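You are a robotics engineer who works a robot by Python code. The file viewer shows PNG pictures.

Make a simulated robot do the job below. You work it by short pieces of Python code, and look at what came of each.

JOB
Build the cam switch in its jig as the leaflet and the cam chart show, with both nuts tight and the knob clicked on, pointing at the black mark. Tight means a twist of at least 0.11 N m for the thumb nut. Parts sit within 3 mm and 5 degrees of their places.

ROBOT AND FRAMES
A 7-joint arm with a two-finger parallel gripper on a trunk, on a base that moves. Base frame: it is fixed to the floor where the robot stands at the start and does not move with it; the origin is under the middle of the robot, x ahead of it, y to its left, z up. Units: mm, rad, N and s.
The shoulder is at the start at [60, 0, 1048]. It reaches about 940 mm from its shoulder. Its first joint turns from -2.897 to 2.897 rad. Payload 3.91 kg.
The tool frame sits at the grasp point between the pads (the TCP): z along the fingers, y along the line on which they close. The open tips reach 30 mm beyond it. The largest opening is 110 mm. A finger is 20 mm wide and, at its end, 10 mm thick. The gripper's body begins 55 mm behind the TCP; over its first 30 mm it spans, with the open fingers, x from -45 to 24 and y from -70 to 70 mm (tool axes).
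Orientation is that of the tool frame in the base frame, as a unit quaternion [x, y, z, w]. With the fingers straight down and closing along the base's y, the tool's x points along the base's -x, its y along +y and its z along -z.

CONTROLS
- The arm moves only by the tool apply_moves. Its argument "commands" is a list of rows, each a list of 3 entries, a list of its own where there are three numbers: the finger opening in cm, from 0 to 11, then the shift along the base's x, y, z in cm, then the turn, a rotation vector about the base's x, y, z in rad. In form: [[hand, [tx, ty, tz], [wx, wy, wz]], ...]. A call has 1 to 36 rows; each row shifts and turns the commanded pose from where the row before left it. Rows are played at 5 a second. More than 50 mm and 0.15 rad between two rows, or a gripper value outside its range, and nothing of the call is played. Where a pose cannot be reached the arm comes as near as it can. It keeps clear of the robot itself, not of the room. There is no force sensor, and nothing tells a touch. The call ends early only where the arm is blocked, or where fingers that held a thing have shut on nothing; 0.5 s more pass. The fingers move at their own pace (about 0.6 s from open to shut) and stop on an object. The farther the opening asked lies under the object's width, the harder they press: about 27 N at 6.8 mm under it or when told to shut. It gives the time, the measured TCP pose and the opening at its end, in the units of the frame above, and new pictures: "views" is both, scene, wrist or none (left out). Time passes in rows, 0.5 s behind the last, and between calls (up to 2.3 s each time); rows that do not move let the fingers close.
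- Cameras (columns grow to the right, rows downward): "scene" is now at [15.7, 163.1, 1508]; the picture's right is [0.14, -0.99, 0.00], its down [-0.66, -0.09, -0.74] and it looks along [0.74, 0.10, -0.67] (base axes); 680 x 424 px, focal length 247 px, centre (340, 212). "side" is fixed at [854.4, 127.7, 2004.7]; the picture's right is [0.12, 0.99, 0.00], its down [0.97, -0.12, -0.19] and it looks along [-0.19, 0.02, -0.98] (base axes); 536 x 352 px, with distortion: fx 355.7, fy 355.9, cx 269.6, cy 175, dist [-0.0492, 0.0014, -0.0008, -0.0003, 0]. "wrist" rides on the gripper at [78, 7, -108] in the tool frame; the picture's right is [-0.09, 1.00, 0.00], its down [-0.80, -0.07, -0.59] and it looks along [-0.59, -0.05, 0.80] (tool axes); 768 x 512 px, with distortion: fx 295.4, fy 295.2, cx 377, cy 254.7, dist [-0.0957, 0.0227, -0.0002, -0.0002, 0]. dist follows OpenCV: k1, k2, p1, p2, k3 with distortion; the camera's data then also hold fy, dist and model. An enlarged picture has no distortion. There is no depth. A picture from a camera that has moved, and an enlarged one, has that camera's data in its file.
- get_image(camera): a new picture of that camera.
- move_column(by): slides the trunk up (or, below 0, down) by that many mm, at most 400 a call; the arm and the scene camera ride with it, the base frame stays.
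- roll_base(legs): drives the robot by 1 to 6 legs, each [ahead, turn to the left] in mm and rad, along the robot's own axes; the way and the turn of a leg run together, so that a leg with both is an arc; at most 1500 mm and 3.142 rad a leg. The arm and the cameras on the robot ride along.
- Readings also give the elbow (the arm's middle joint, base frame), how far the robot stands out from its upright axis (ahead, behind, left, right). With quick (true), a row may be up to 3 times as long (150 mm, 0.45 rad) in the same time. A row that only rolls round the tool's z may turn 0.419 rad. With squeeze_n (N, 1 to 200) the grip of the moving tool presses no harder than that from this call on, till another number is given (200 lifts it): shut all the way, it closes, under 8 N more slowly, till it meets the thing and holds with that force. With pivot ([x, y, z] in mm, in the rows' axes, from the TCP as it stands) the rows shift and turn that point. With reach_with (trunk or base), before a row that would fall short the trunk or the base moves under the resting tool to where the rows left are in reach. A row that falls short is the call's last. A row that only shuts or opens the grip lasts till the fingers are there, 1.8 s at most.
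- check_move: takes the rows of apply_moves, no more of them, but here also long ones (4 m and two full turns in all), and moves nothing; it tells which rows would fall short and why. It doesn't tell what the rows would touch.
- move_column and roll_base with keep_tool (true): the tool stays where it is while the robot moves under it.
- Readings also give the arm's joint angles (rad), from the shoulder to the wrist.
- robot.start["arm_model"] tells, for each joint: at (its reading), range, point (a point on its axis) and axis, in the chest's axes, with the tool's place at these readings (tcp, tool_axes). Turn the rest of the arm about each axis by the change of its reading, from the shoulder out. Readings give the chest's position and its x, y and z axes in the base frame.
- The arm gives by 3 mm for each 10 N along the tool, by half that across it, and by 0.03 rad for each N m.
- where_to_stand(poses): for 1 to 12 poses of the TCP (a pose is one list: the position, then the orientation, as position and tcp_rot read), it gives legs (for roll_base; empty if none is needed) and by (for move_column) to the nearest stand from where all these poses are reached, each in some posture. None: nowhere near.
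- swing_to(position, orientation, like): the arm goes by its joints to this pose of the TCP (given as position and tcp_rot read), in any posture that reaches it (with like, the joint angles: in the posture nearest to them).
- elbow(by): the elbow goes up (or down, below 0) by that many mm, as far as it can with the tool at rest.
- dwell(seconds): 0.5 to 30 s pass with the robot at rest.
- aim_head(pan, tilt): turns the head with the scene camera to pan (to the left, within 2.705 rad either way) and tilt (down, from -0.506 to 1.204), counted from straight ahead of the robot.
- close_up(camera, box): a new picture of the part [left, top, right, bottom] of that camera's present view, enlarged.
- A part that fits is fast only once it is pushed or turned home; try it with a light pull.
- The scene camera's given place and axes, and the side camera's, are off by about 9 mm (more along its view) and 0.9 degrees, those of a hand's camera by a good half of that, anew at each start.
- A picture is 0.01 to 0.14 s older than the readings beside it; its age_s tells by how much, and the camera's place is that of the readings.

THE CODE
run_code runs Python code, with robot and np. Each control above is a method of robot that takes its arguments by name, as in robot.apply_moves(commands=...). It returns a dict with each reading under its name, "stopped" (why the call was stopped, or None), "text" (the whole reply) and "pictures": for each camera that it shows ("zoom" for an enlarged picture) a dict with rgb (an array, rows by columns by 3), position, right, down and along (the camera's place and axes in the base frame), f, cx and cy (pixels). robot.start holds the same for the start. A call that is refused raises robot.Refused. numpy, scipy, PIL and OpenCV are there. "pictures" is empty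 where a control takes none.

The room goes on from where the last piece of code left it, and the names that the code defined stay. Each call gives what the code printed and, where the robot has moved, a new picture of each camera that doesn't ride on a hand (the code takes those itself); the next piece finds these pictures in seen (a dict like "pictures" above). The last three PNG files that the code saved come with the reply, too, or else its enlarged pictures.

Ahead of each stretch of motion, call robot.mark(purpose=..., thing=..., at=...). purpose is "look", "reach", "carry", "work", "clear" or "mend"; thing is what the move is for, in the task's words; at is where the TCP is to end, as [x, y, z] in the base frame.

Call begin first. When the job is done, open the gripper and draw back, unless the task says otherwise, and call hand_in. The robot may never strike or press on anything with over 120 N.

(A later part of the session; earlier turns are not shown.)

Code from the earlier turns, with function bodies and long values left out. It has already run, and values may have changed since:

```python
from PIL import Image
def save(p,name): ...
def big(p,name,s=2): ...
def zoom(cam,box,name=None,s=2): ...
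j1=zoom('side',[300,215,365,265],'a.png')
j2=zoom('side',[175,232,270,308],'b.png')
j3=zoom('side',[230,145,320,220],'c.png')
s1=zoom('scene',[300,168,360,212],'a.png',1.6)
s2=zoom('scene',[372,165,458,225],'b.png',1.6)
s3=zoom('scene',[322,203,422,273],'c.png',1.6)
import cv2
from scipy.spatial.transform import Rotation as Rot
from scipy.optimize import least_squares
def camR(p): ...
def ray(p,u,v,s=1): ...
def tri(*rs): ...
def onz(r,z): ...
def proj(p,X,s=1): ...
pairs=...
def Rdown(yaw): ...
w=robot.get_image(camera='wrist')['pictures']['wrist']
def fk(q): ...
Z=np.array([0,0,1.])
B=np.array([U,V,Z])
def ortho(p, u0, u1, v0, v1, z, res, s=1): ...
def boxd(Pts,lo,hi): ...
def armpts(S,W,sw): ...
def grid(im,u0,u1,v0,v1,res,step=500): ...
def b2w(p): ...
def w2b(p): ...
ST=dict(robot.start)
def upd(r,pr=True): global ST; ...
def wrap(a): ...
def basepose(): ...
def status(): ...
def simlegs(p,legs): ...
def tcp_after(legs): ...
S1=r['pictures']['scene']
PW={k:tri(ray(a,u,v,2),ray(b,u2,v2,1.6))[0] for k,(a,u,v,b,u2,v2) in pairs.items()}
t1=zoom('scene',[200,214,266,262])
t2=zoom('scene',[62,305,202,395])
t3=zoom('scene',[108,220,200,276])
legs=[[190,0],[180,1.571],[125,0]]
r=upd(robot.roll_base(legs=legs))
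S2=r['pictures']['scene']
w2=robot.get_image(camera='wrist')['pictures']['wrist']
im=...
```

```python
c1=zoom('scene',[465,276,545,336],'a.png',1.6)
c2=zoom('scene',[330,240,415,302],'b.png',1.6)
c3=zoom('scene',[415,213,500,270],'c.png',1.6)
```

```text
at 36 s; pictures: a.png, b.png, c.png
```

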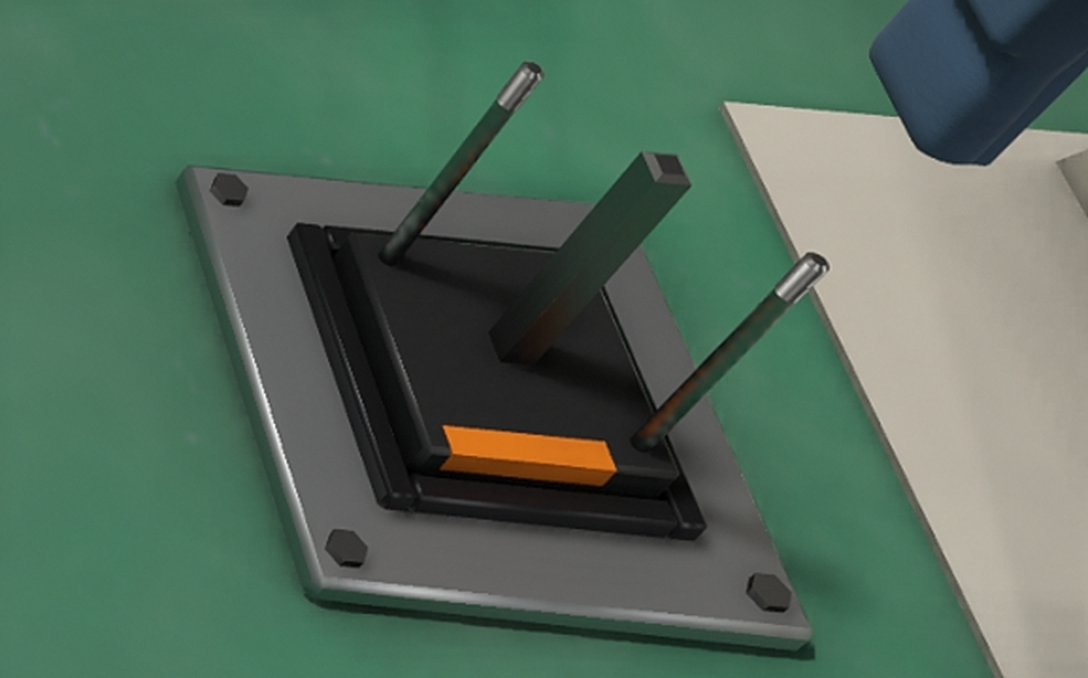

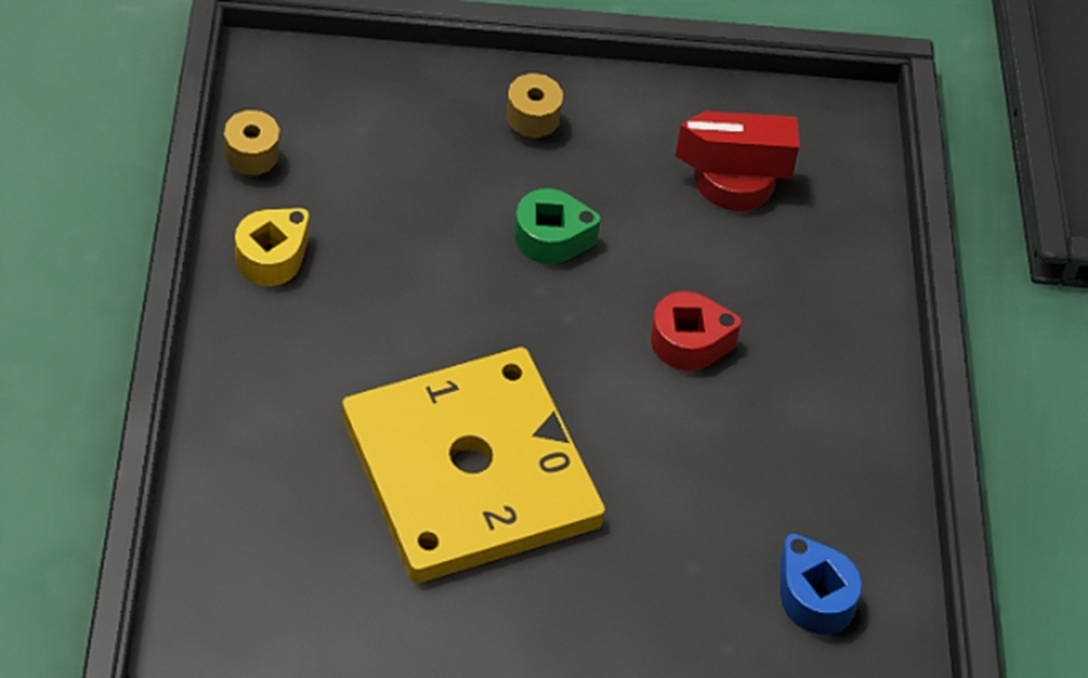

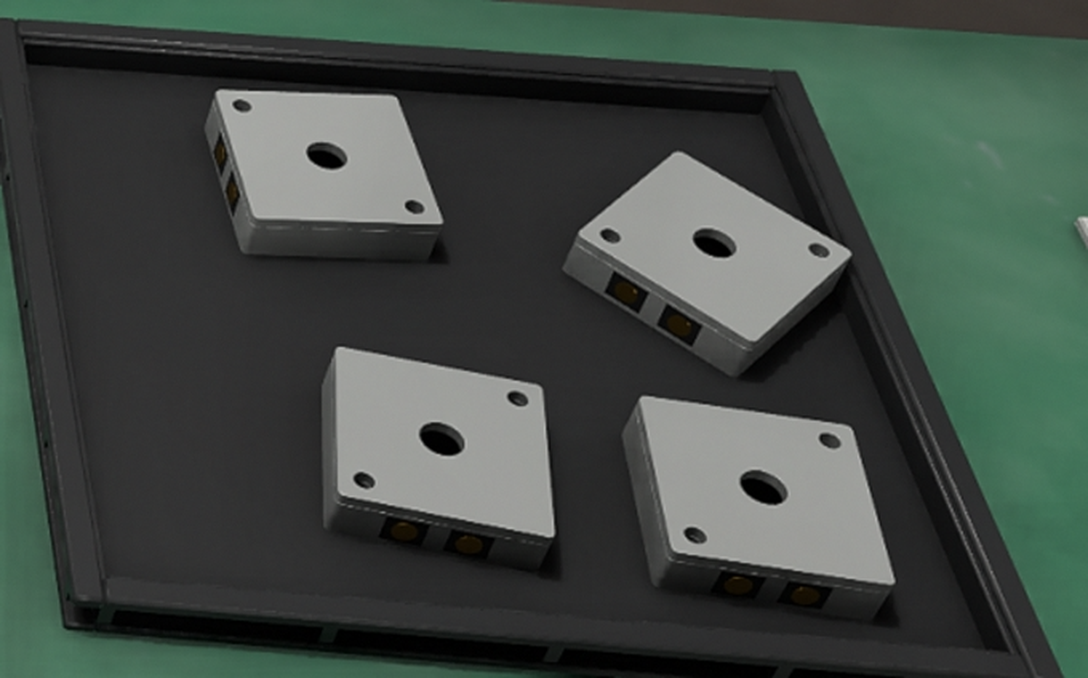

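```python
h1=zoom('wrist',[300,152,420,248],'a.png',1.5)
h2=zoom('wrist',[510,175,630,265],'b.png',1.5)
h3=zoom('wrist',[350,255,460,320],'c.png',1.5)
```

```text
at 36 s; pictures: a.png, b.png, c.png
```

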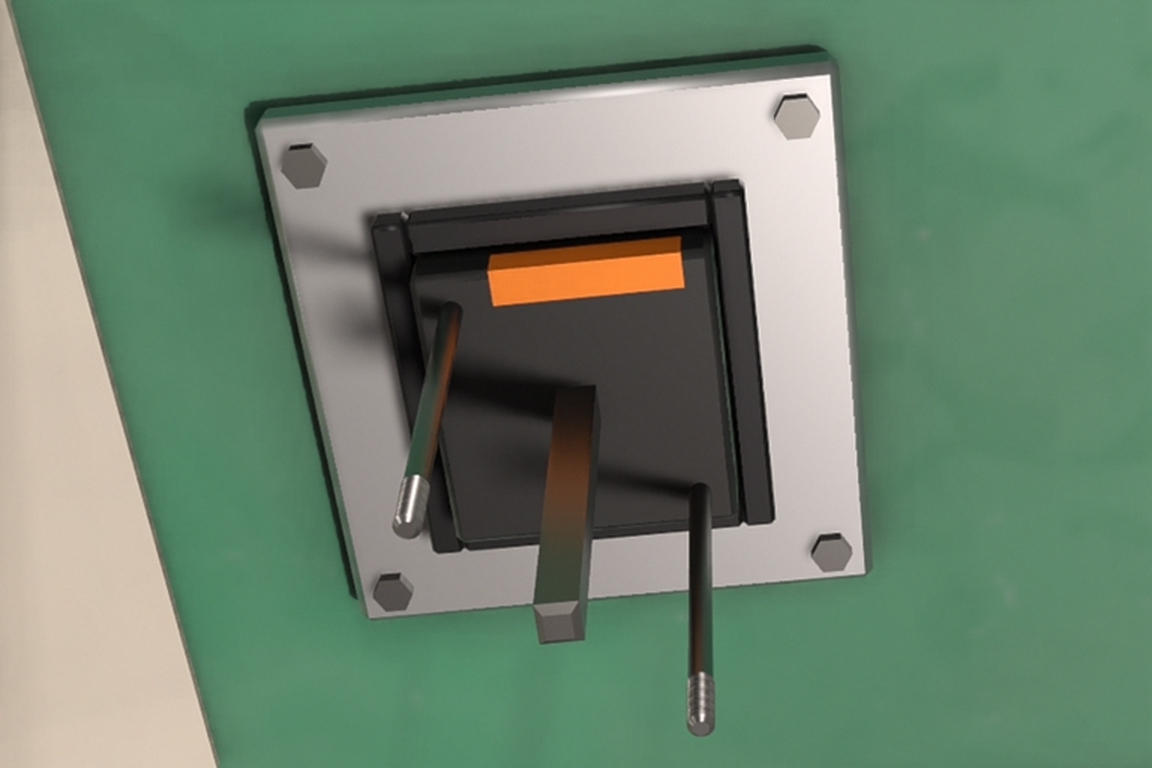

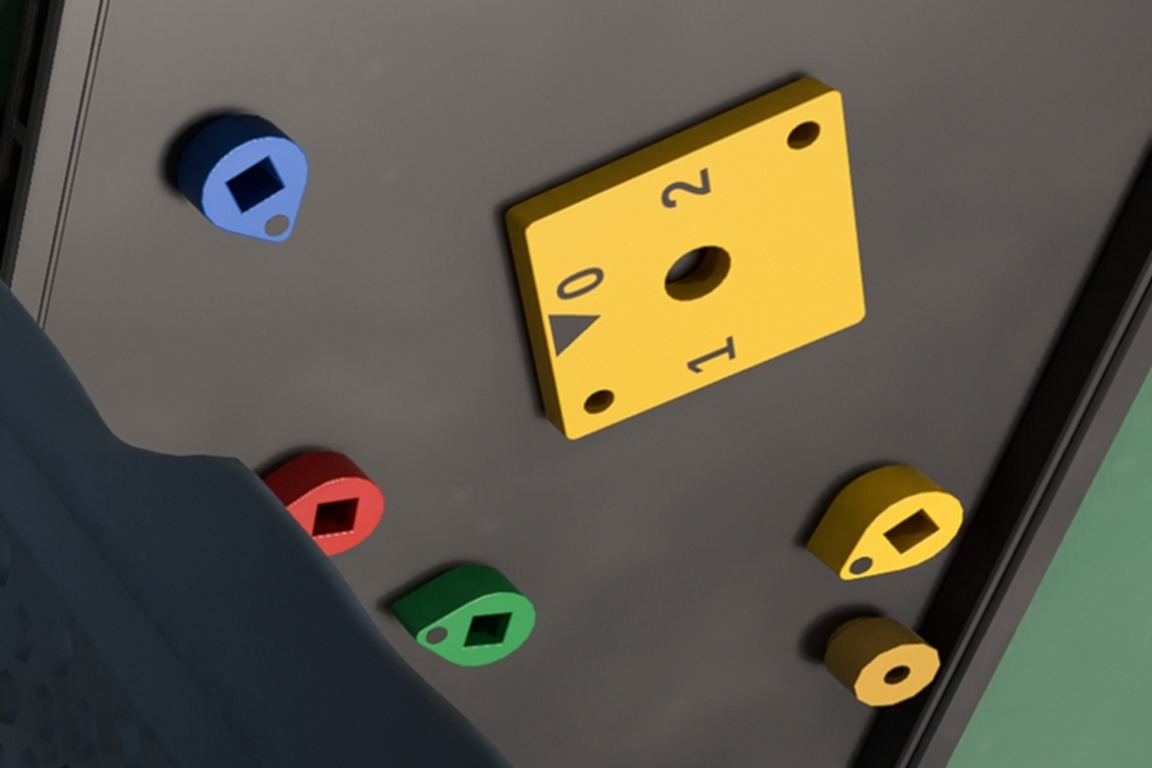

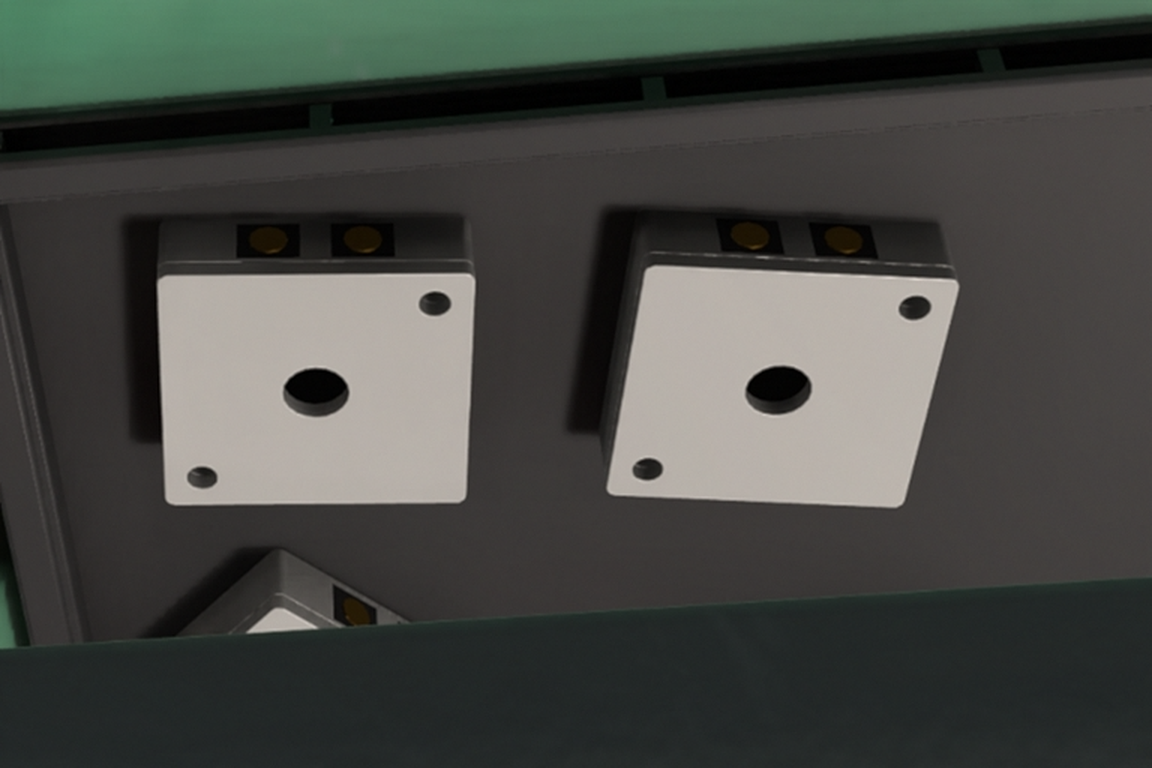

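```python
big(t1,'a.png',1.6);big(t2,'b.png',1.6);big(t3,'c.png',1.6)
print(ST['text'])
print({k:v for k,v in h1.items() if k!='rgb'})
print(robot.get_image(camera='wrist')['text'])
```

```text
time_s: 35.8
position: [1003.4, 346.3, 1151.1]
tcp_rot: [0.98, 0.201, -0.001, 0.0]
opening: 110.0
joint angles: [-0.298, -0.312, -0.815, 2.08, -0.236, 1.288, -0.426]
elbow: [1351.0, 331.2, 1418.6]
trunk travel left (down, up): [-493.0, 117.0]
robot x, y, heading: [1353.8, 272.9, -2.737]
stands out: [343.0, 253.0, 258.0, 275.0]
chest position: [1352.8, 272.7, 1048.0]
chest axes: [[-0.9198, -0.3925, -0.0001], [0.3925, -0.9198, 0.0], [-0.0001, 0.0, 1.0]]
head pan, tilt: [0.14, 0.733]
{'position': array([1079.1,  371.9, 1258. ]), 'right': array([ 0.31 , -0.951, -0.   ]), 'down': array([-0.764, -0.249,  0.596]), 'along': array([-0.567, -0.184, -0.803]), 'f': 1545.6, 'cx': 474.8, 'cy': 547.2, 'age_s': 0.018}
taken
at 36 s; pictures: a.png, b.png, c.png
```

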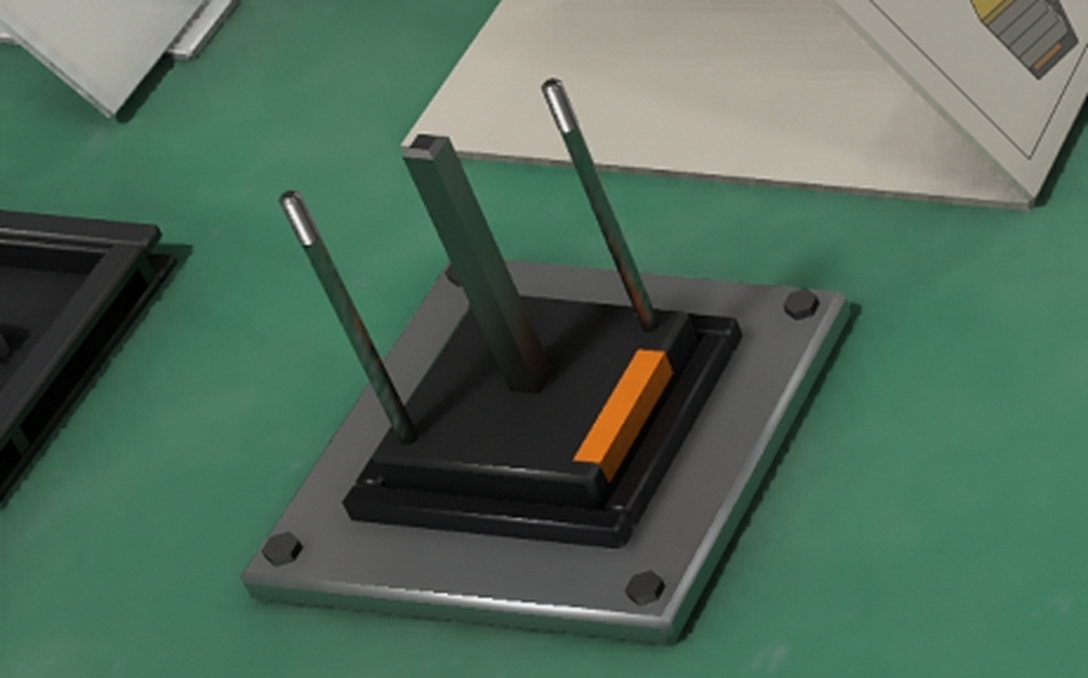

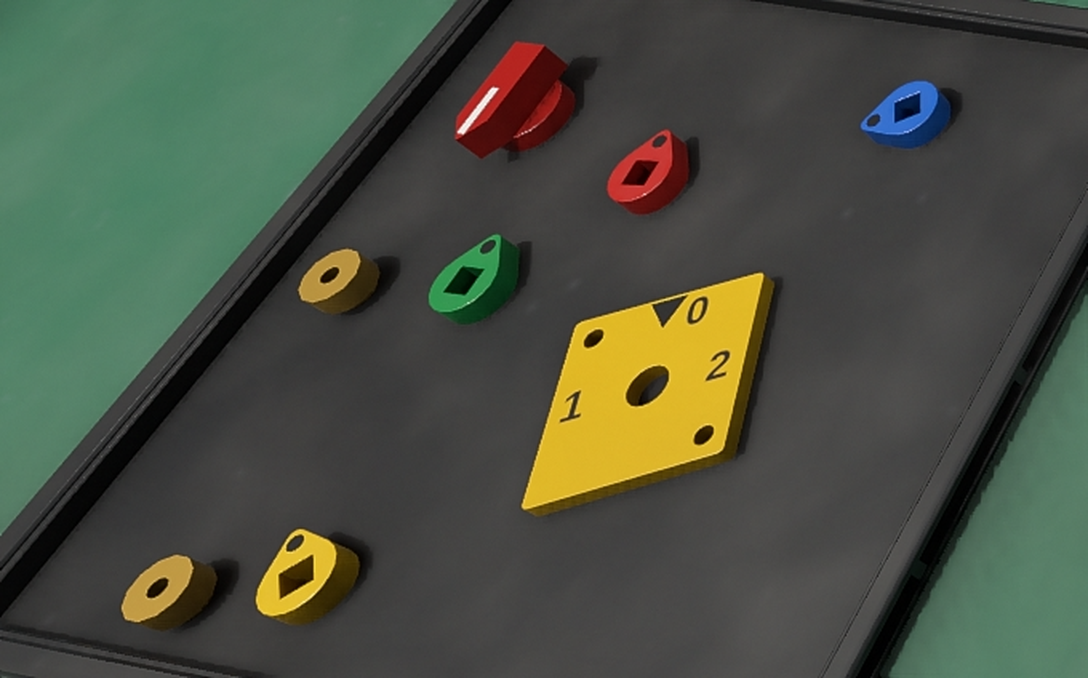

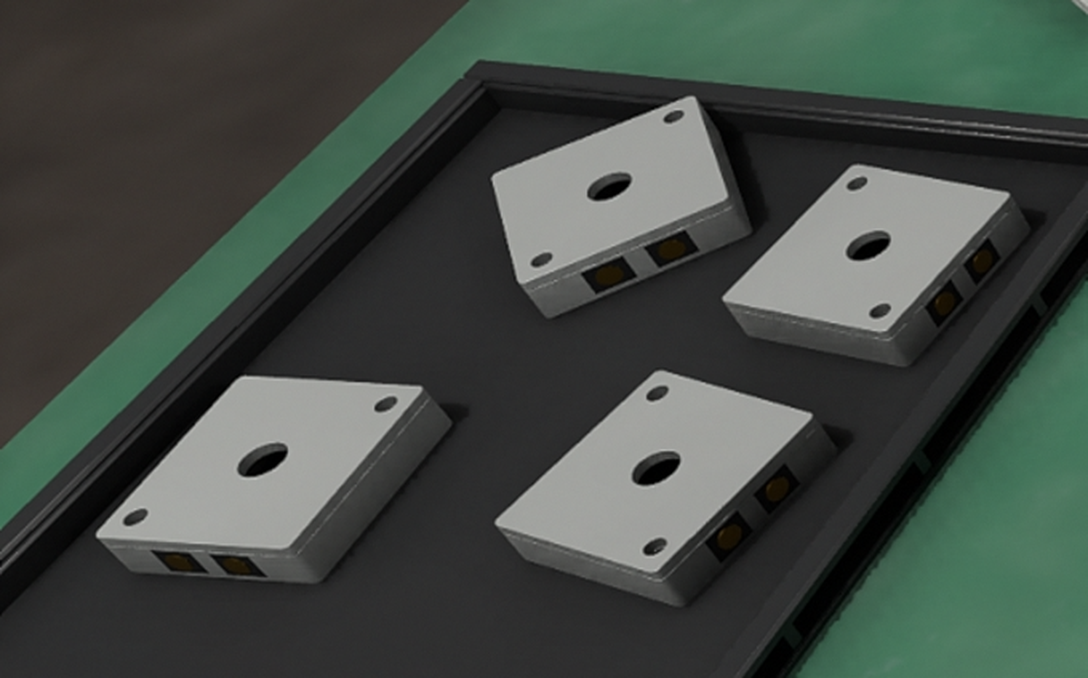

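```python
VIEWS={};OB=[]
def addview(vid,typ,p,sp=0.4,sr=0.0015):
    VIEWS[vid]=dict(typ=typ,o=w2b(p['position']),R=camR(p)@B.T,sp=sp,sr=sr)
def addobs(vid,p,s,d,sig=1.0):
    for k,(u,v) in d.items():
        u=(u+0.5)/s-0.5; v=(v+0.5)/s-0.5
        OB.append((vid,k,(u-p['cx'])/p['f'],(v-p['cy'])/p['f'],sig*0.7/p['f']))
addview('D','side',j1,0.01,1e-5);addview('A','scene',s1,3,0.003);addview('Bv','scene',t1,3,0.003);addview('C','scene',c1,1.5,0.002);addview('W0','wrist',h1)
addobs('D',j1,2,dict(shaft=(613,335),rodF=(761,370),rodB=(473,300),boltFL=(473.5,628),boltFR=(820.5,408),boltBL=(250,267),boltBR=(594,52),sBL=(513,479),sFL=(530,505),sFR=(668,417),sBR=(652,391)))
addobs('D',j2,2,dict(blue=(824,451),red=(619,296),green=(466,274),yel=(277,450),nut1=(388,170),nut2=(200,368),face=(537.5,520),blue_d=(795,437),red_d=(645.5,277),green_d=(494,257),yel_d=(286,417),face_1=(523,428.5),face_2=(552,612),kn1=(523,141),kn2=(563,115),kn3=(599,73),kn4=(616,100)))
addobs('D',j3,2,dict(pA=(321.5,271),pB=(631,174.5),pC=(746,425.5),pD=(521.5,533),pA_1=(235.5,255.5),pA_2=(407.5,287),pB_1=(556,218.5),pB_2=(705,129.5),pC_1=(718,509),pC_2=(774,343),pD_1=(486,615),pD_2=(556,452)))
addobs('A',s1,1.6,dict(shaft=(535,164),rodF=(436,130),rodB=(637,190),boltFL=(664,331),boltFR=(350,390),boltBL=(758,525),sBL=(607,355),sFL=(602,343),sFR=(477,365),sBR=(481,378)))
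addobs('A',s2,1.6,dict(blue=(273,261),red=(447,363),green=(589,396),yel=(760,329),nut1=(666,461),nut2=(837,376),face=(526,269.5),blue_d=(298,271),red_d=(423,370.5),green_d=(563,402),yel_d=(754,345),face_1=(537,316),face_2=(514.5,225.5),kn1=(537,435.5),kn2=(496,444)))
addobs('A',s3,1.6,dict(pA=(654.5,383),pB=(344.5,397.5),pC=(296.5,212),pD=(509,181.5),pA_1=(736.5,410.5),pA_2=(574.5,357.5),pB_1=(423.5,379),pB_2=(264,417),pC_1=(338,167.5),pC_2=(253.5,259),pD_1=(550.5,140),pD_2=(466,225.5)))
addobs('Bv',t1,1.6,dict(shaft=(424,142),rodF=(551,82),rodB=(289,195),boltFL=(643.5,585),boltFR=(800,302),boltBL=(281,547),sBL=(573,461),sFL=(602,463),sFR=(665,351),sBR=(639,350)))
addobs('Bv',t2,1.6,dict(blue=(907,107),red=(640.5,173),green=(462,280),yel=(296,578),nut1=(329.5,274),nut2=(157,588),face=(647.5,386),blue_d=(874,120),red_d=(659,140),green_d=(487.5,245),yel_d=(294.5,542),face_1=(593,338),face_2=(703.5,434.5),kn1=(459.5,135.5),kn2=(495,88),kn3=(517,41),kn4=(544,44)))
addobs('Bv',t3,1.6,dict(pA=(262,459.5),pB=(609,186),pC=(868,245.5),pD=(656,468),pA_1=(135,516.5),pA_2=(385.5,404),pB_1=(541,259.5),pB_2=(673.5,116.5),pC_1=(879.5,310.5),pC_2=(856.5,183),pD_1=(654.5,546),pD_2=(657,392.5)))
addobs('C',c1,1.6,dict(shaft=(669,164),rodF=(818,260),rodB=(534,69),boltFL=(347,545.5),boltFR=(770,590),boltBL=(229.5,186),sBL=(443,425),sFL=(452,455),sFR=(616,472),sBR=(605,441)))
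addobs('C',c2,1.6,dict(blue=(823.5,579),red=(688.5,320),green=(549.5,214.5),yel=(268.5,236),nut1=(535.5,94),nut2=(251.5,131),face=(471,454),blue_d=(798.5,546),red_d=(726.5,319.5),green_d=(586.5,216.5),yel_d=(296.5,217),face_1=(512,371.5),face_2=(428,540.5),kn1=(687,125),kn2=(743,128),kn3=(797,117),kn4=(799.5,146)))
addobs('C',c3,1.6,dict(pA=(327,155.5),pB=(714.5,242.5),pC=(763.5,487),pD=(442,439),pA_1=(241.5,105),pA_2=(414,206.5),pB_1=(610,235.5),pB_2=(818.5,249.5),pC_1=(695,535),pC_2=(829.5,440.5),pD_1=(364,480),pD_2=(517.5,398.5)))
addobs('W0',h1,1.5,dict(shaft=(557,628),rodF=(405,529),rodB=(700,728),boltFL=(797,117),boltFR=(304,168),boltBL=(831.5,553.5),boltBR=(393,594),sBL=(684,287),sFL=(682,250),sFR=(489,269),sBR=(493,306)))
addobs('W0',h2,1.5,dict(blue=(255.5,184.5),red=(335.5,518),green=(488,629),yel=(912,531),nut2=(896.5,675),face=(697.5,272.5),blue_d=(277,224.5),green_d=(436.5,634.5),yel_d=(860.5,565.5),face_1=(598.5,401.5),face_2=(803.5,135)))
addobs('W0',h3,1.5,dict(pC=(316,392),pD=(778.5,389.5),pC_1=(435,303),pC_2=(202,477),pD_1=(914.5,307),pD_2=(647.5,468.5)))
LEVEL=[['blue','red','green','yel','blue_d','red_d','green_d','yel_d'],['nut1','nut2'],['face','face_1','face_2'],[p+s for p in('pA','pB','pC','pD') for s in('','_1','_2')],['boltFL','boltFR','boltBL','boltBR'],['rodF','rodB'],['sBL','sFL','sFR','sBR'],['kn1','kn2','kn3','kn4']]
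PRI={'side':(9,0.012),'scene':(7,0.012),'wrist':(4,0.007)}
PTS={};MNT={k:np.zeros(6) for k in PRI};VN={}
def corr(o,R,m):
    return o+R.T@m[:3],Rot.from_rotvec(m[3:]).as_matrix().T@R
def vpose(vid,M=None,N=None):
    v=VIEWS[vid];M=M or MNT;N=N or VN
    o,R=corr(v['o'],v['R'],M[v['typ']]);return corr(o,R,N.get(vid,np.zeros(6)))
EXTRA=[]
def BA(show=True):
    names=sorted({o[1] for o in OB});vids=list(VIEWS);typs=list(PRI)
    for n in names:
        if n not in PTS:
            rs=[]
            for vid,k,x,y,s in OB:
                if k==n:
                    o,R=vpose(vid);d=R.T@[x,y,1];rs.append((o,d/np.linalg.norm(d)))
            PTS[n]=tri(*rs)[0]
    ni={n:i for i,n in enumerate(names)};vi={n:i for i,n in enumerate(vids)}
    oi=np.array([ni[o[1]] for o in OB]);ov=np.array([vi[o[0]] for o in OB]);oxy=np.array([o[2:4] for o in OB]);os_=np.array([o[4] for o in OB])
    sc=np.array([1,1,1,.001,.001,.001])
    def un(x):
        P=x[:3*len(names)].reshape(-1,3);r=x[3*len(names):].reshape(-1,6)*sc
        return P,dict(zip(typs,r[:3])),dict(zip(vids,r[3:]))
    def res(x):
        P,M,N=un(x);ps=[vpose(v,M,N) for v in vids]
        O=np.array([p[0] for p in ps]);R=np.array([p[1] for p in ps])
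        c=np.einsum('nij,nj->ni',R[ov],P[oi]-O[ov]);out=[((c[:,:2]/c[:,2:]-oxy)/os_[:,None]).ravel()]
        for t in typs: out.append(M[t]/np.repeat(PRI[t],3))
        for v in vids: out.append(N[v]/np.repeat([VIEWS[v]['sp'],VIEWS[v]['sr']],3))
        for g in LEVEL:
            z=P[[ni[n] for n in g if n in ni],2];out.append((z-z.mean())/0.1)
        for f in EXTRA: out.append(np.atleast_1d(f(lambda n:P[ni[n]],M,N)))
        return np.concatenate(out)
    x0=np.concatenate([np.ravel([PTS[n] for n in names])]+[MNT[t]/sc for t in typs]+[VN.get(v,np.zeros(6))/sc for v in vids])
    s=least_squares(res,x0,loss='soft_l1',f_scale=2,max_nfev=40)
    P,M,N=un(s.x);PTS.update(dict(zip(names,P)));MNT.update(M);VN.update(N)
    r=res(s.x)[:2*len(OB)].reshape(-1,2)
    C=np.linalg.inv(s.jac.T@s.jac);sd=np.sqrt(np.diag(C))
    if show:
        print('rms',r.std(),'worst',[(OB[i][0],OB[i][1],r[i].round(1)) for i in np.argsort(-np.abs(r).max(1))[:4]])
        for i,t in enumerate(typs): print(t,M[t]/sc,'+-',sd[3*len(names)+6*i:][:6].round(1))
        for v in vids: print(v,(N[v]/sc).round(2))
        print('shaft',PTS['shaft'],sd[3*ni['shaft']:][:3])
BA()
for k,v in PTS.items(): print(k,v.round(1))
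```

```text
rms 0.4254299422464729 worst [('A', 'sFL', array([-1.4, -2.1])), ('Bv', 'sFR', array([0.2, 1.5])), ('D', 'shaft', array([ 1.4, -0.3])), ('Bv', 'yel', array([-0.1, -1.4]))]
side [ 4.458  2.28   1.856 -5.467 -4.746  6.315] +- [2.9 3.  4.  2.4 2.3 3.2]
scene [-2.116  4.254 -3.984  5.047 -2.406 14.246] +- [2.1 3.  3.1 1.6 2.7 2.6]
wrist [-1.45  -2.541 -2.674  8.621  7.045 -0.6  ] +- [1.8 2.6 3.  2.  2.5 2.9]
D [ 0.  0.  0. -0. -0.  0.]
A [ 0.88  0.1  -0.65 -0.33 -0.41  0.11]
Bv [-1.78  0.51 -0.15  0.35  0.66  0.09]
C [ 0.12  0.03  0.02  0.13 -0.18  0.26]
W0 [-0.01 -0.02 -0.03  0.34  0.29 -0.03]
shaft [934.734 -57.335 914.008] [1.678 1.716 3.968]
blue [ 914.2 -348.4  814.6]
blue_d [ 904.6 -354.7  814.7]
boltBL [ 885.7 -106.2  811.3]
boltBR [885.9  -8.3 811.3]
boltFL [ 983.5 -106.6  811.3]
boltFR [983.8  -8.7 811.3]
face [ 881.6 -448.   810.4]
face_1 [ 851.8 -436.6  810.4]
face_2 [ 911.3 -459.2  810.4]
green [ 794.9 -426.5  814.7]
green_d [ 794.7 -414.8  814.7]
kn1 [ 765.8 -384.3  828.6]
kn2 [ 765.4 -366.8  828.6]
kn3 [ 759.2 -349.1  828.6]
kn4 [ 770.7 -348.8  828.6]
nut1 [ 748.6 -431.7  817.7]
nut2 [ 773.6 -523.   817.7]
pA [ 609.5 -171.9  819.5]
pA_1 [ 588.1 -195.5  819.5]
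pA_2 [ 630.7 -148.3  819.5]
pB [637.6 -57.4 819.5]
pB_1 [637.5 -89.2 819.5]
pB_2 [637.5 -25.7 819.5]
pC [737.5 -70.9 819.5]
pC_1 [757.7 -95.5 819.5]
pC_2 [717.3 -46.2 819.5]
pD [ 728.4 -160.1  819.5]
pD_1 [ 746.7 -186.   819.5]
pD_2 [ 710.  -134.1  819.5]
red [ 830.3 -383.8  814.7]
red_d [ 829.2 -372.2  814.7]
rodB [912.4 -79.8 915.4]
rodF [957.4 -34.9 915.4]
sBL [957.6 -81.6 826.6]
sBR [957.7 -43.3 826.6]
sFL [965.1 -81.8 826.5]
sFR [965.2 -43.6 826.5]
shaft [934.7 -57.3 914. ]
yel [ 812.5 -514.2  814.6]
yel_d [ 804.1 -505.9  814.7]
at 36 s; pictures: none, as the robot has not moved
```

```python
def cal(p,vid=None,typ=None):
    # picture with corrected pose, in the bench frame
    if vid: o,R=vpose(vid)
    else: o,R=corr(w2b(p['position']),camR(p)@B.T,MNT[typ])
    q=dict(p);q.update(position=o,right=R[0],down=R[1],along=R[2]);return q
def topview(p,c,half,z,res):
    us=np.arange(c[0]-half,c[0]+half,res);vs=np.arange(c[1]-half,c[1]+half,res)
    uu,vv=np.meshgrid(us,vs,indexing='ij')
    m=proj(p,np.c_[uu.ravel(),vv.ravel(),np.full(uu.size,z)]).reshape(*uu.shape,2).astype(np.float32)
    return cv2.remap(np.asarray(p['rgb']).astype(np.uint8),m[...,0],m[...,1],cv2.INTER_CUBIC)
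C1,C2,C3=[cal(p,'C') for p in(c1,c2,c3)];H1,H2,H3=[cal(p,'W0') for p in(h1,h2,h3)];A1,A2,A3=[cal(p,'A') for p in(s1,s2,s3)];J1,J2,J3=[cal(p,'D') for p in(j1,j2,j3)];T1,T2,T3=[cal(p,'Bv') for p in(t1,t2,t3)]
def vline(xy): return (np.array([xy[0],xy[1],0.]),Z)
def drop(p,top,bot,z,s):
    X=onz(ray(p,*top,s),z);return tri(vline(X),ray(p,*bot,s))
print('plate bottom',drop(T3,(657,575),(682,607),819.5,1.6),drop(C3,(752,343),(736,377),819.5,1.6),drop(A3,(383,484),(379,509),819.5,1.6))
print('face bottom',drop(H2,(838,89),(806,75),810.4,1.5),drop(A2,(540,331),(539,345),810.4,1.6))
print('cam bottom',drop(H2,(841,578),(808,543),814.7,1.5),drop(A2,(752,351),(749,375),814.7,1.6))
print('tray corner',tri(ray(J2,52,241,2),ray(A2,996,478,1.6)),tri(ray(J2,100,247,2),ray(C2,226,24,1.6)))
print('tray floor edge',[onz(ray(C2,*uv,1.6),802.5) for uv in[(226,24),(133,670),(897,82),(952,670)]])
print('thread start',tri(vline(PTS['rodB']),ray(A1,637.5,238,1.6)),tri(vline(PTS['rodB']),ray(H1,701,680,1.5)))
print('shaft chamfer',tri(ray(H1,534,606,1.5),ray(C1,691,184,1.6)),tri(ray(H1,578,601,1.5),ray(C1,654,181,1.6)),tri(ray(H1,540,618,1.5),ray(C1,684,175,1.6)),tri(ray(H1,570,615,1.5),ray(C1,663,174,1.6)))
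print('knob',drop(C2,(799.5,146),(792,178),828.6,1.6),tri(ray(C2,681,125,1.6),ray(T2,456,139,1.6)))
ims=[topview(H2,PTS['blue'],20,814.7,0.1),topview(H2,PTS['nut2'],20,817.7,0.1),topview(J2,[765,-366],25,828.6,0.125),topview(H3,PTS['pC'],40,819.5,0.2),topview(H2,PTS['face'],40,810.4,0.2),topview(J2,[790,-510],40,817,0.2)]
Image.fromarray(np.vstack([np.hstack([i[:400,:400] for i in ims[:3]]),np.hstack([i[:400,:400] for i in ims[3:]])])).save('a.png')
f1=zoom('wrist',[190,200,310,320],'b.png',1.5);f2=zoom('wrist',[465,185,585,305],'c.png',1.5)
```

```text
plate bottom (array([ 754.01 , -195.183,  804.242]), [0.1, 0.1]) (array([680.182, -57.645, 803.985]), [0.2, 0.2]) (array([594.519, -57.273, 804.954]), [0.5, 0.5])
face bottom (array([ 920.419, -462.48 ,  801.365]), [0.4, 0.4]) (array([ 842.406, -433.169,  803.45 ]), [0.4, 0.4])
cam bottom (array([ 801.439, -503.066,  801.38 ]), [0.6, 0.6]) (array([ 800.364, -503.451,  802.989]), [0.8, 0.8])
tray corner (array([ 706.786, -548.461,  813.106]), [0.1, 0.1]) (array([ 716.801, -537.091,  804.   ]), [0.2, 0.2])
tray floor edge [array([ 715.413, -537.4  ,  802.5  ]), array([ 955.219, -539.034,  802.5  ]), array([ 718.35 , -310.339,  802.5  ]), array([ 931.323, -312.584,  802.5  ])]
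thread start (array([912.331, -79.874, 899.528]), [0.1, 0.1]) (array([912.347, -79.853, 899.81 ]), [0.1, 0.1])
shaft chamfer (array([938.94 , -53.746, 913.027]), [0.1, 0.1]) (array([938.556, -61.337, 912.2  ]), [0.0, 0.0]) (array([936.625, -54.43 , 913.125]), [0.2, 0.2]) (array([937.383, -59.799, 914.115]), [0.3, 0.3])
knob (array([ 770.798, -349.168,  812.388]), [0.1, 0.1]) (array([ 766.827, -386.265,  829.577]), [0.0, 0.0])
at 36 s; pictures: a.png, b.png, c.png
```

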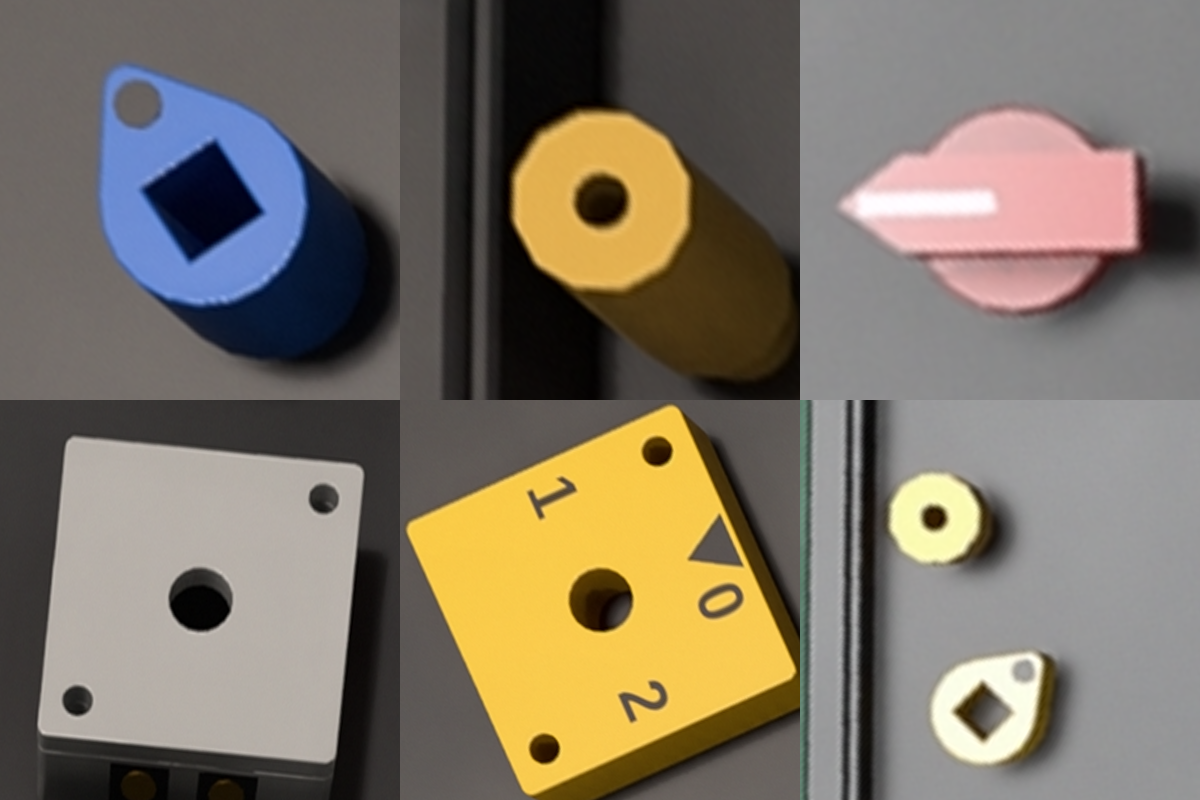

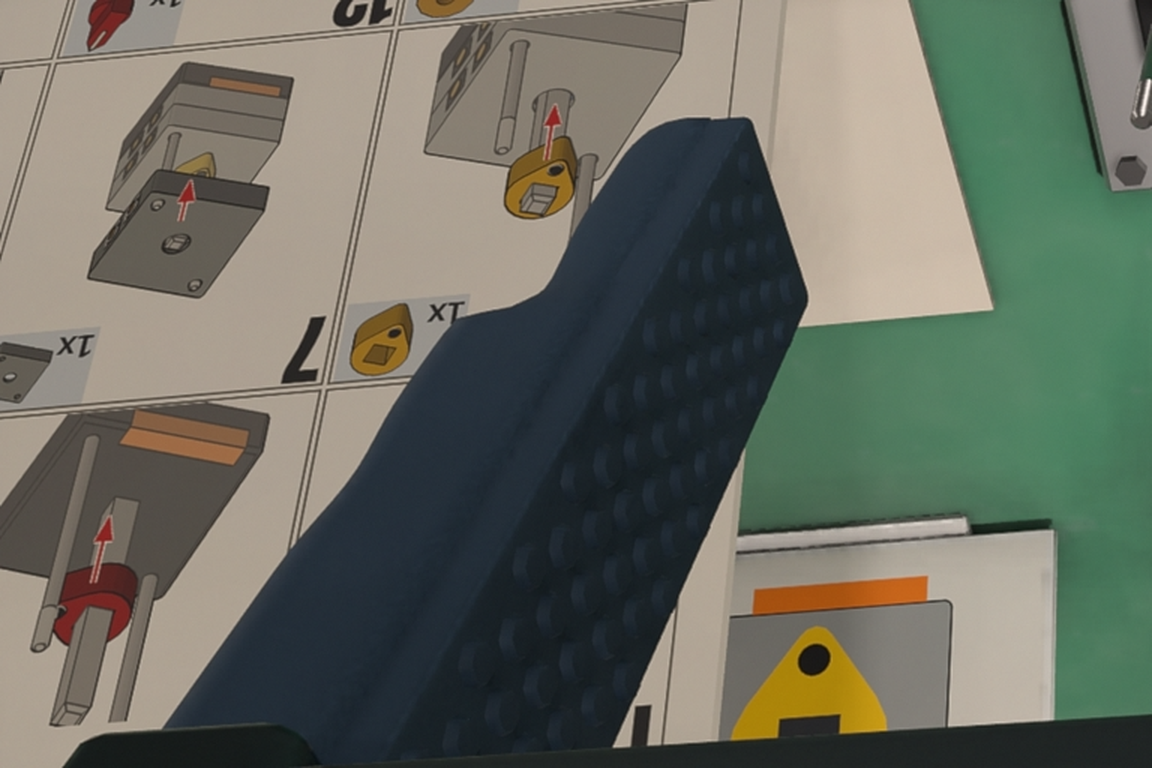

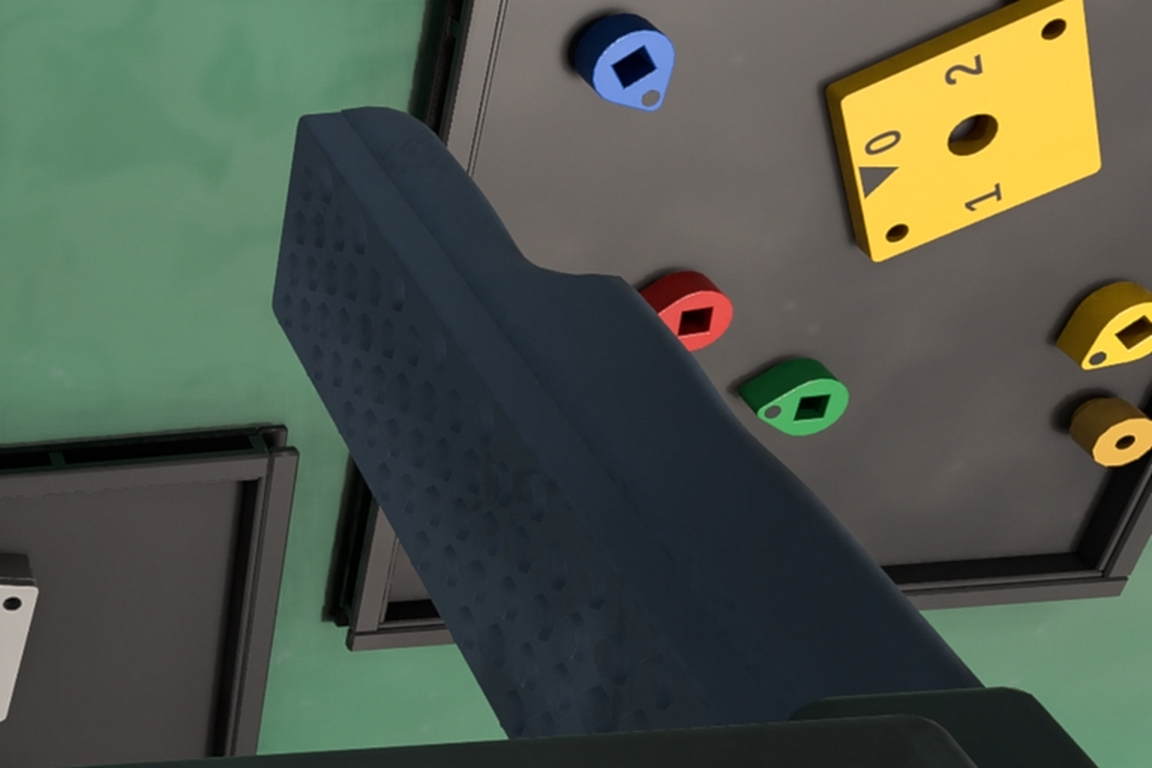

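```python
d2r=np.pi/180
def Rphi(phi):
    c,s=np.cos(phi*d2r),np.sin(phi*d2r);return np.array([[c,s,0],[s,-c,0],[0,0,-1.]]).T
def meas(st=None):
    st=st or ST
    return w2b(st['position']),B@Rot.from_quat(st['tcp_rot']).as_matrix()
def phiof(R): return np.arctan2(R[1,0],R[0,0])/d2r
MS=[]
def addmount(st,p):
    t,R=meas(st);MS.append((R.T@(w2b(p['position'])-t),Rot.from_matrix(camR(p)@B.T@R)))
addmount(robot.start,w);addmount(ST,h1)
def mount(): return np.mean([m[0] for m in MS],0),Rot.concatenate([m[1] for m in MS]).mean().as_matrix()
def intool(p):
    o,R=corr(*mount(),MNT['wrist']);q=dict(p);q.update(position=o,right=R[0],down=R[1],along=R[2]);return q
print(MS[0][0],MS[1][0])
for p,uv in ((f1,(750,118)),(f1,(808.5,298)),(f2,(299,115)),(f2,(272,305))): print(onz(ray(intool(p),*uv,1.5),30))
p0,R0=meas();CMD=np.r_[p0,phiof(R0)];GRIP=110.;LOG=[]
def plan(wps,rad=40,vmax=44,wmax=8.0,acc=0.4):
    # wps: list of [u,v,z,phi]; rounded corners; eased speed
    P=[CMD.copy()]+[np.array(x,float) for x in wps];pts=[P[0]]
    for i in range(1,len(P)-1):
        a,b,c=P[i-1],P[i],P[i+1];la=np.linalg.norm((b-a)[:3]);lc=np.linalg.norm((c-b)[:3])
        r=rad[i-1] if hasattr(rad,'__len__') else rad
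        s=b+(a-b)*min(0.5,r/max(la,1e-6));e=b+(c-b)*min(0.5,r/max(lc,1e-6))
        for t in np.linspace(0,1,15): pts.append((1-t)**2*s+2*t*(1-t)*b+t*t*e)
    pts.append(P[-1]);pts=np.array(pts);d=np.diff(pts,axis=0)
    c=np.r_[0,np.cumsum(np.maximum(np.linalg.norm(d[:,:3],axis=1)/vmax,np.abs(d[:,3])/wmax))];L=c[-1]
    n=1
    while True:
        k=np.arange(n);sp=np.minimum(1,np.minimum((k+0.7)*acc,(n-k-0.4)*acc))
        if sp.sum()>=L: break
        n+=1
    s=np.cumsum(sp)/sp.sum()*L
    return np.array([np.interp(s,c,pts[:,j]) for j in range(4)]).T
def play(path,grips=None,pr=True,**kw):
    global CMD,GRIP
    path=np.array(path,float);n=len(path)
    if grips is None: grips=[GRIP]*n
    elif np.isscalar(grips): grips=[grips]*n
    rows=[];c=CMD.copy()
    for x,g in zip(path,grips):
        d=x-c;c=x
        rows.append([float(g)/10,[float(a) for a in b2w(d[:3])/10],[0,0,float(d[3]*d2r)]])
    r=robot.apply_moves(commands=rows,**kw);upd(r,False);CMD=path[-1].copy();GRIP=float(grips[-1])
    t,R=meas();e=Rot.from_matrix(R@Rphi(CMD[3]).T).as_rotvec()*1000
    LOG.append((CMD.copy(),t,e,dict(ST,pictures=None)))
    if pr: print(f"rows {n} t={ST['time_s']} cmd {CMD.round(2)} meas-cmd {(t-CMD[:3]).round(2)} rot(mrad) {e.round(1)} open {ST['opening']} q {ST['joint angles']} chest {w2b(ST['chest position']).round(1)}")
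    extra=[k for k in r if k not in robot.start]
    if extra: print(r['text'])
    return r
def go(wps,grip=None,sq=None,**kw):
    return play(plan(wps,**kw),grip,**({} if sq is None else dict(squeeze_n=sq)))
def mark(purpose,thing,p): robot.mark(purpose=purpose,thing=thing,at=[round(float(x),1) for x in b2w(np.array(p)[:3])])
def bearing(a,b): d=np.array(b)-np.array(a);return np.arctan2(d[1],d[0])/d2r
for k in('red','blue','yel','green'): print(k,bearing(PTS[k],PTS[k+'_d']))
ph=bearing(PTS['red'],PTS['red_d'])-180
tg=[*PTS['red'][:2],875,ph]
mark('reach','red cam',tg)
go([[tg[0]+15,tg[1]+20,930,ph+5],tg],grip=34)
wp=robot.get_image(camera='wrist')['pictures']['wrist'];addmount(ST,wp);big(wp,'a.png',1.5)
```

```text
[  76.9      5.483 -108.511] [  79.456    6.223 -107.058]
[ 11.13  -54.942  30.   ]
[ -7.717 -54.957  30.   ]
[11.291 55.216 30.   ]
[-7.468 55.239 30.   ]
red 95.57313112766775
blue -146.31525929541252
yel 135.30208488834703
green 90.94977262031551
rows 14 t=39.0 cmd [ 830.3  -383.77  875.    -84.43] meas-cmd [ 0.53  2.05 -3.  ] rot(mrad) [ 3.7  5.1 -0.4] open 34.4 q [-0.538, 0.606, -0.44, 1.993, 0.421, 0.627, 1.278] chest [1345.9 -308.2 1047.1]
time_s: 39.0
position: [914.3, -6.1, 872.0]
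tcp_rot: [0.865, -0.501, -0.003, 0.001]
opening: 34.4
joint angles: [-0.538, 0.606, -0.44, 1.993, 0.421, 0.627, 1.278]
elbow: [1139.9, 61.0, 1339.4]
joints allow a turn about the tool's z of: [2.269, -5.585]
trunk travel left (down, up): [-493.0, 117.0]
robot x, y, heading: [1353.8, 272.8, -2.737]
stands out: [571.0, 253.0, 258.0, 258.0]
chest position: [1353.5, 272.8, 1047.1]
chest axes: [[-0.9197, -0.3927, 0.0], [0.3927, -0.9197, 0.0], [0.0, 0.0, 1.0]]
head pan, tilt: [0.14, 0.733]
at 39 s; pictures: scene, side, a.png
```

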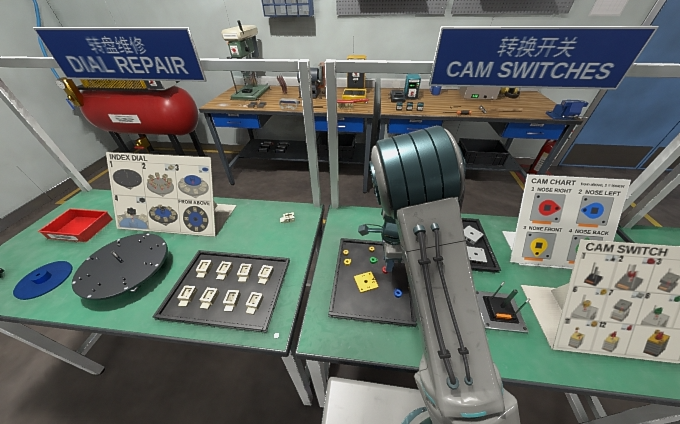

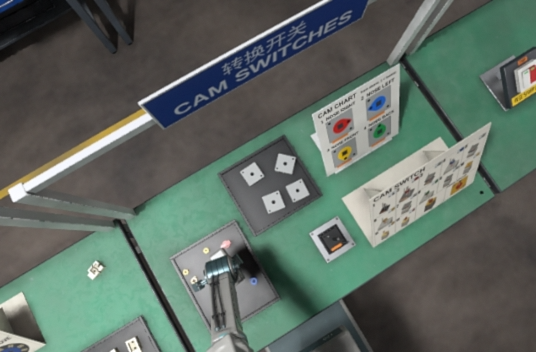

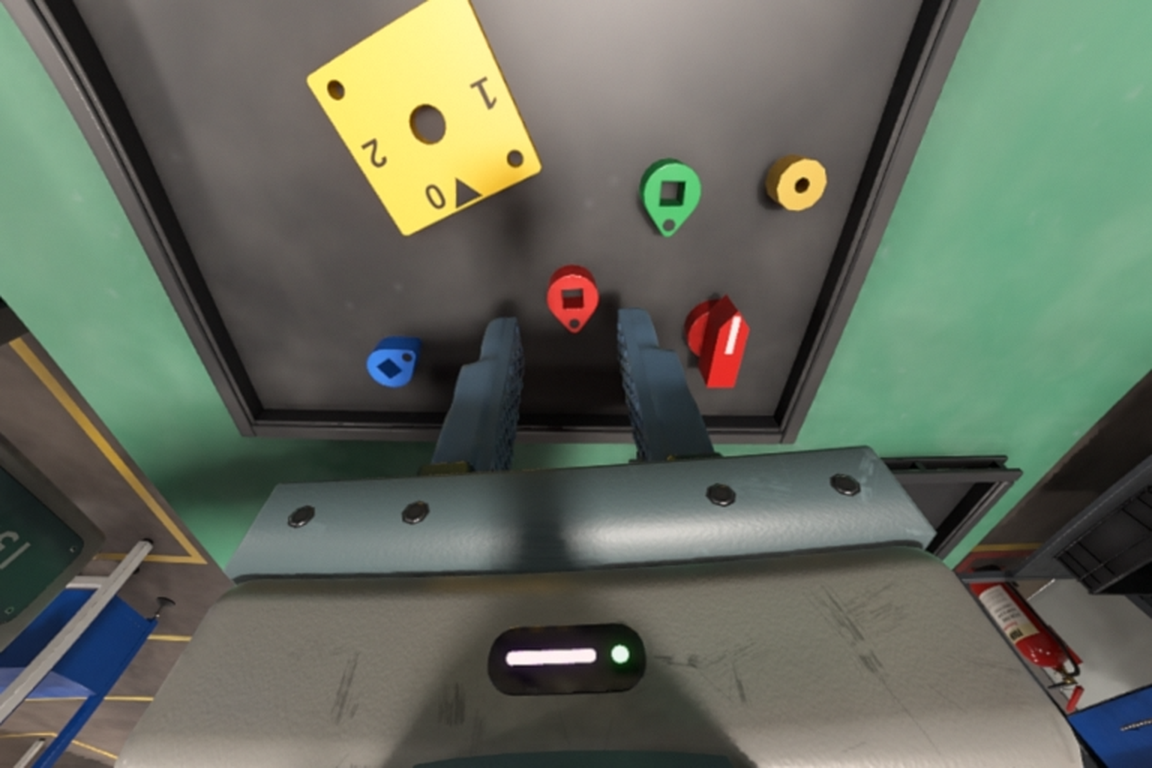

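```python
print(S2['position'],seen['scene']['position'],S2['right'],seen['scene']['right'],S1['position'])
print([m[0] for m in MS],[(m[1]*MS[0][1].inv()).as_rotvec()*1000 for m in MS])
for i in range(3):
    p=robot.get_image(camera='wrist')['pictures']['wrist'];print(p['position'].tolist(),p['right'].tolist(),p['along'].tolist())
g1=zoom('wrist',[345,95,565,265],'a.png',1.5);g2=zoom('wrist',[190,30,400,170],'b.png',1.5);g3=zoom('wrist',[235,165,445,300],'c.png',1.5)
```

```text
[1402.9  116.7 1508. ] [1403.   116.7 1507.4] [-0.517  0.856  0.   ] [-0.517  0.856  0.   ] [1542.3   37.1 1508. ]
[array([  76.9  ,    5.483, -108.511]), array([  79.456,    6.223, -107.058]), array([  77.217,    6.798, -108.694])] [array([0., 0., 0.]), array([ 0.312,  2.032, -1.796]), array([-0.355,  3.484,  0.767])]
[947.5, -76.6, 980.4] [-0.9079, -0.4191, 0.0024] [-0.2519, 0.541, -0.8025]
[947.5, -76.6, 980.4] [-0.9079, -0.4191, 0.0024] [-0.2519, 0.541, -0.8025]
[947.5, -76.6, 980.4] [-0.9079, -0.4191, 0.0024] [-0.2519, 0.541, -0.8025]
at 39 s; pictures: a.png, b.png, c.png
```

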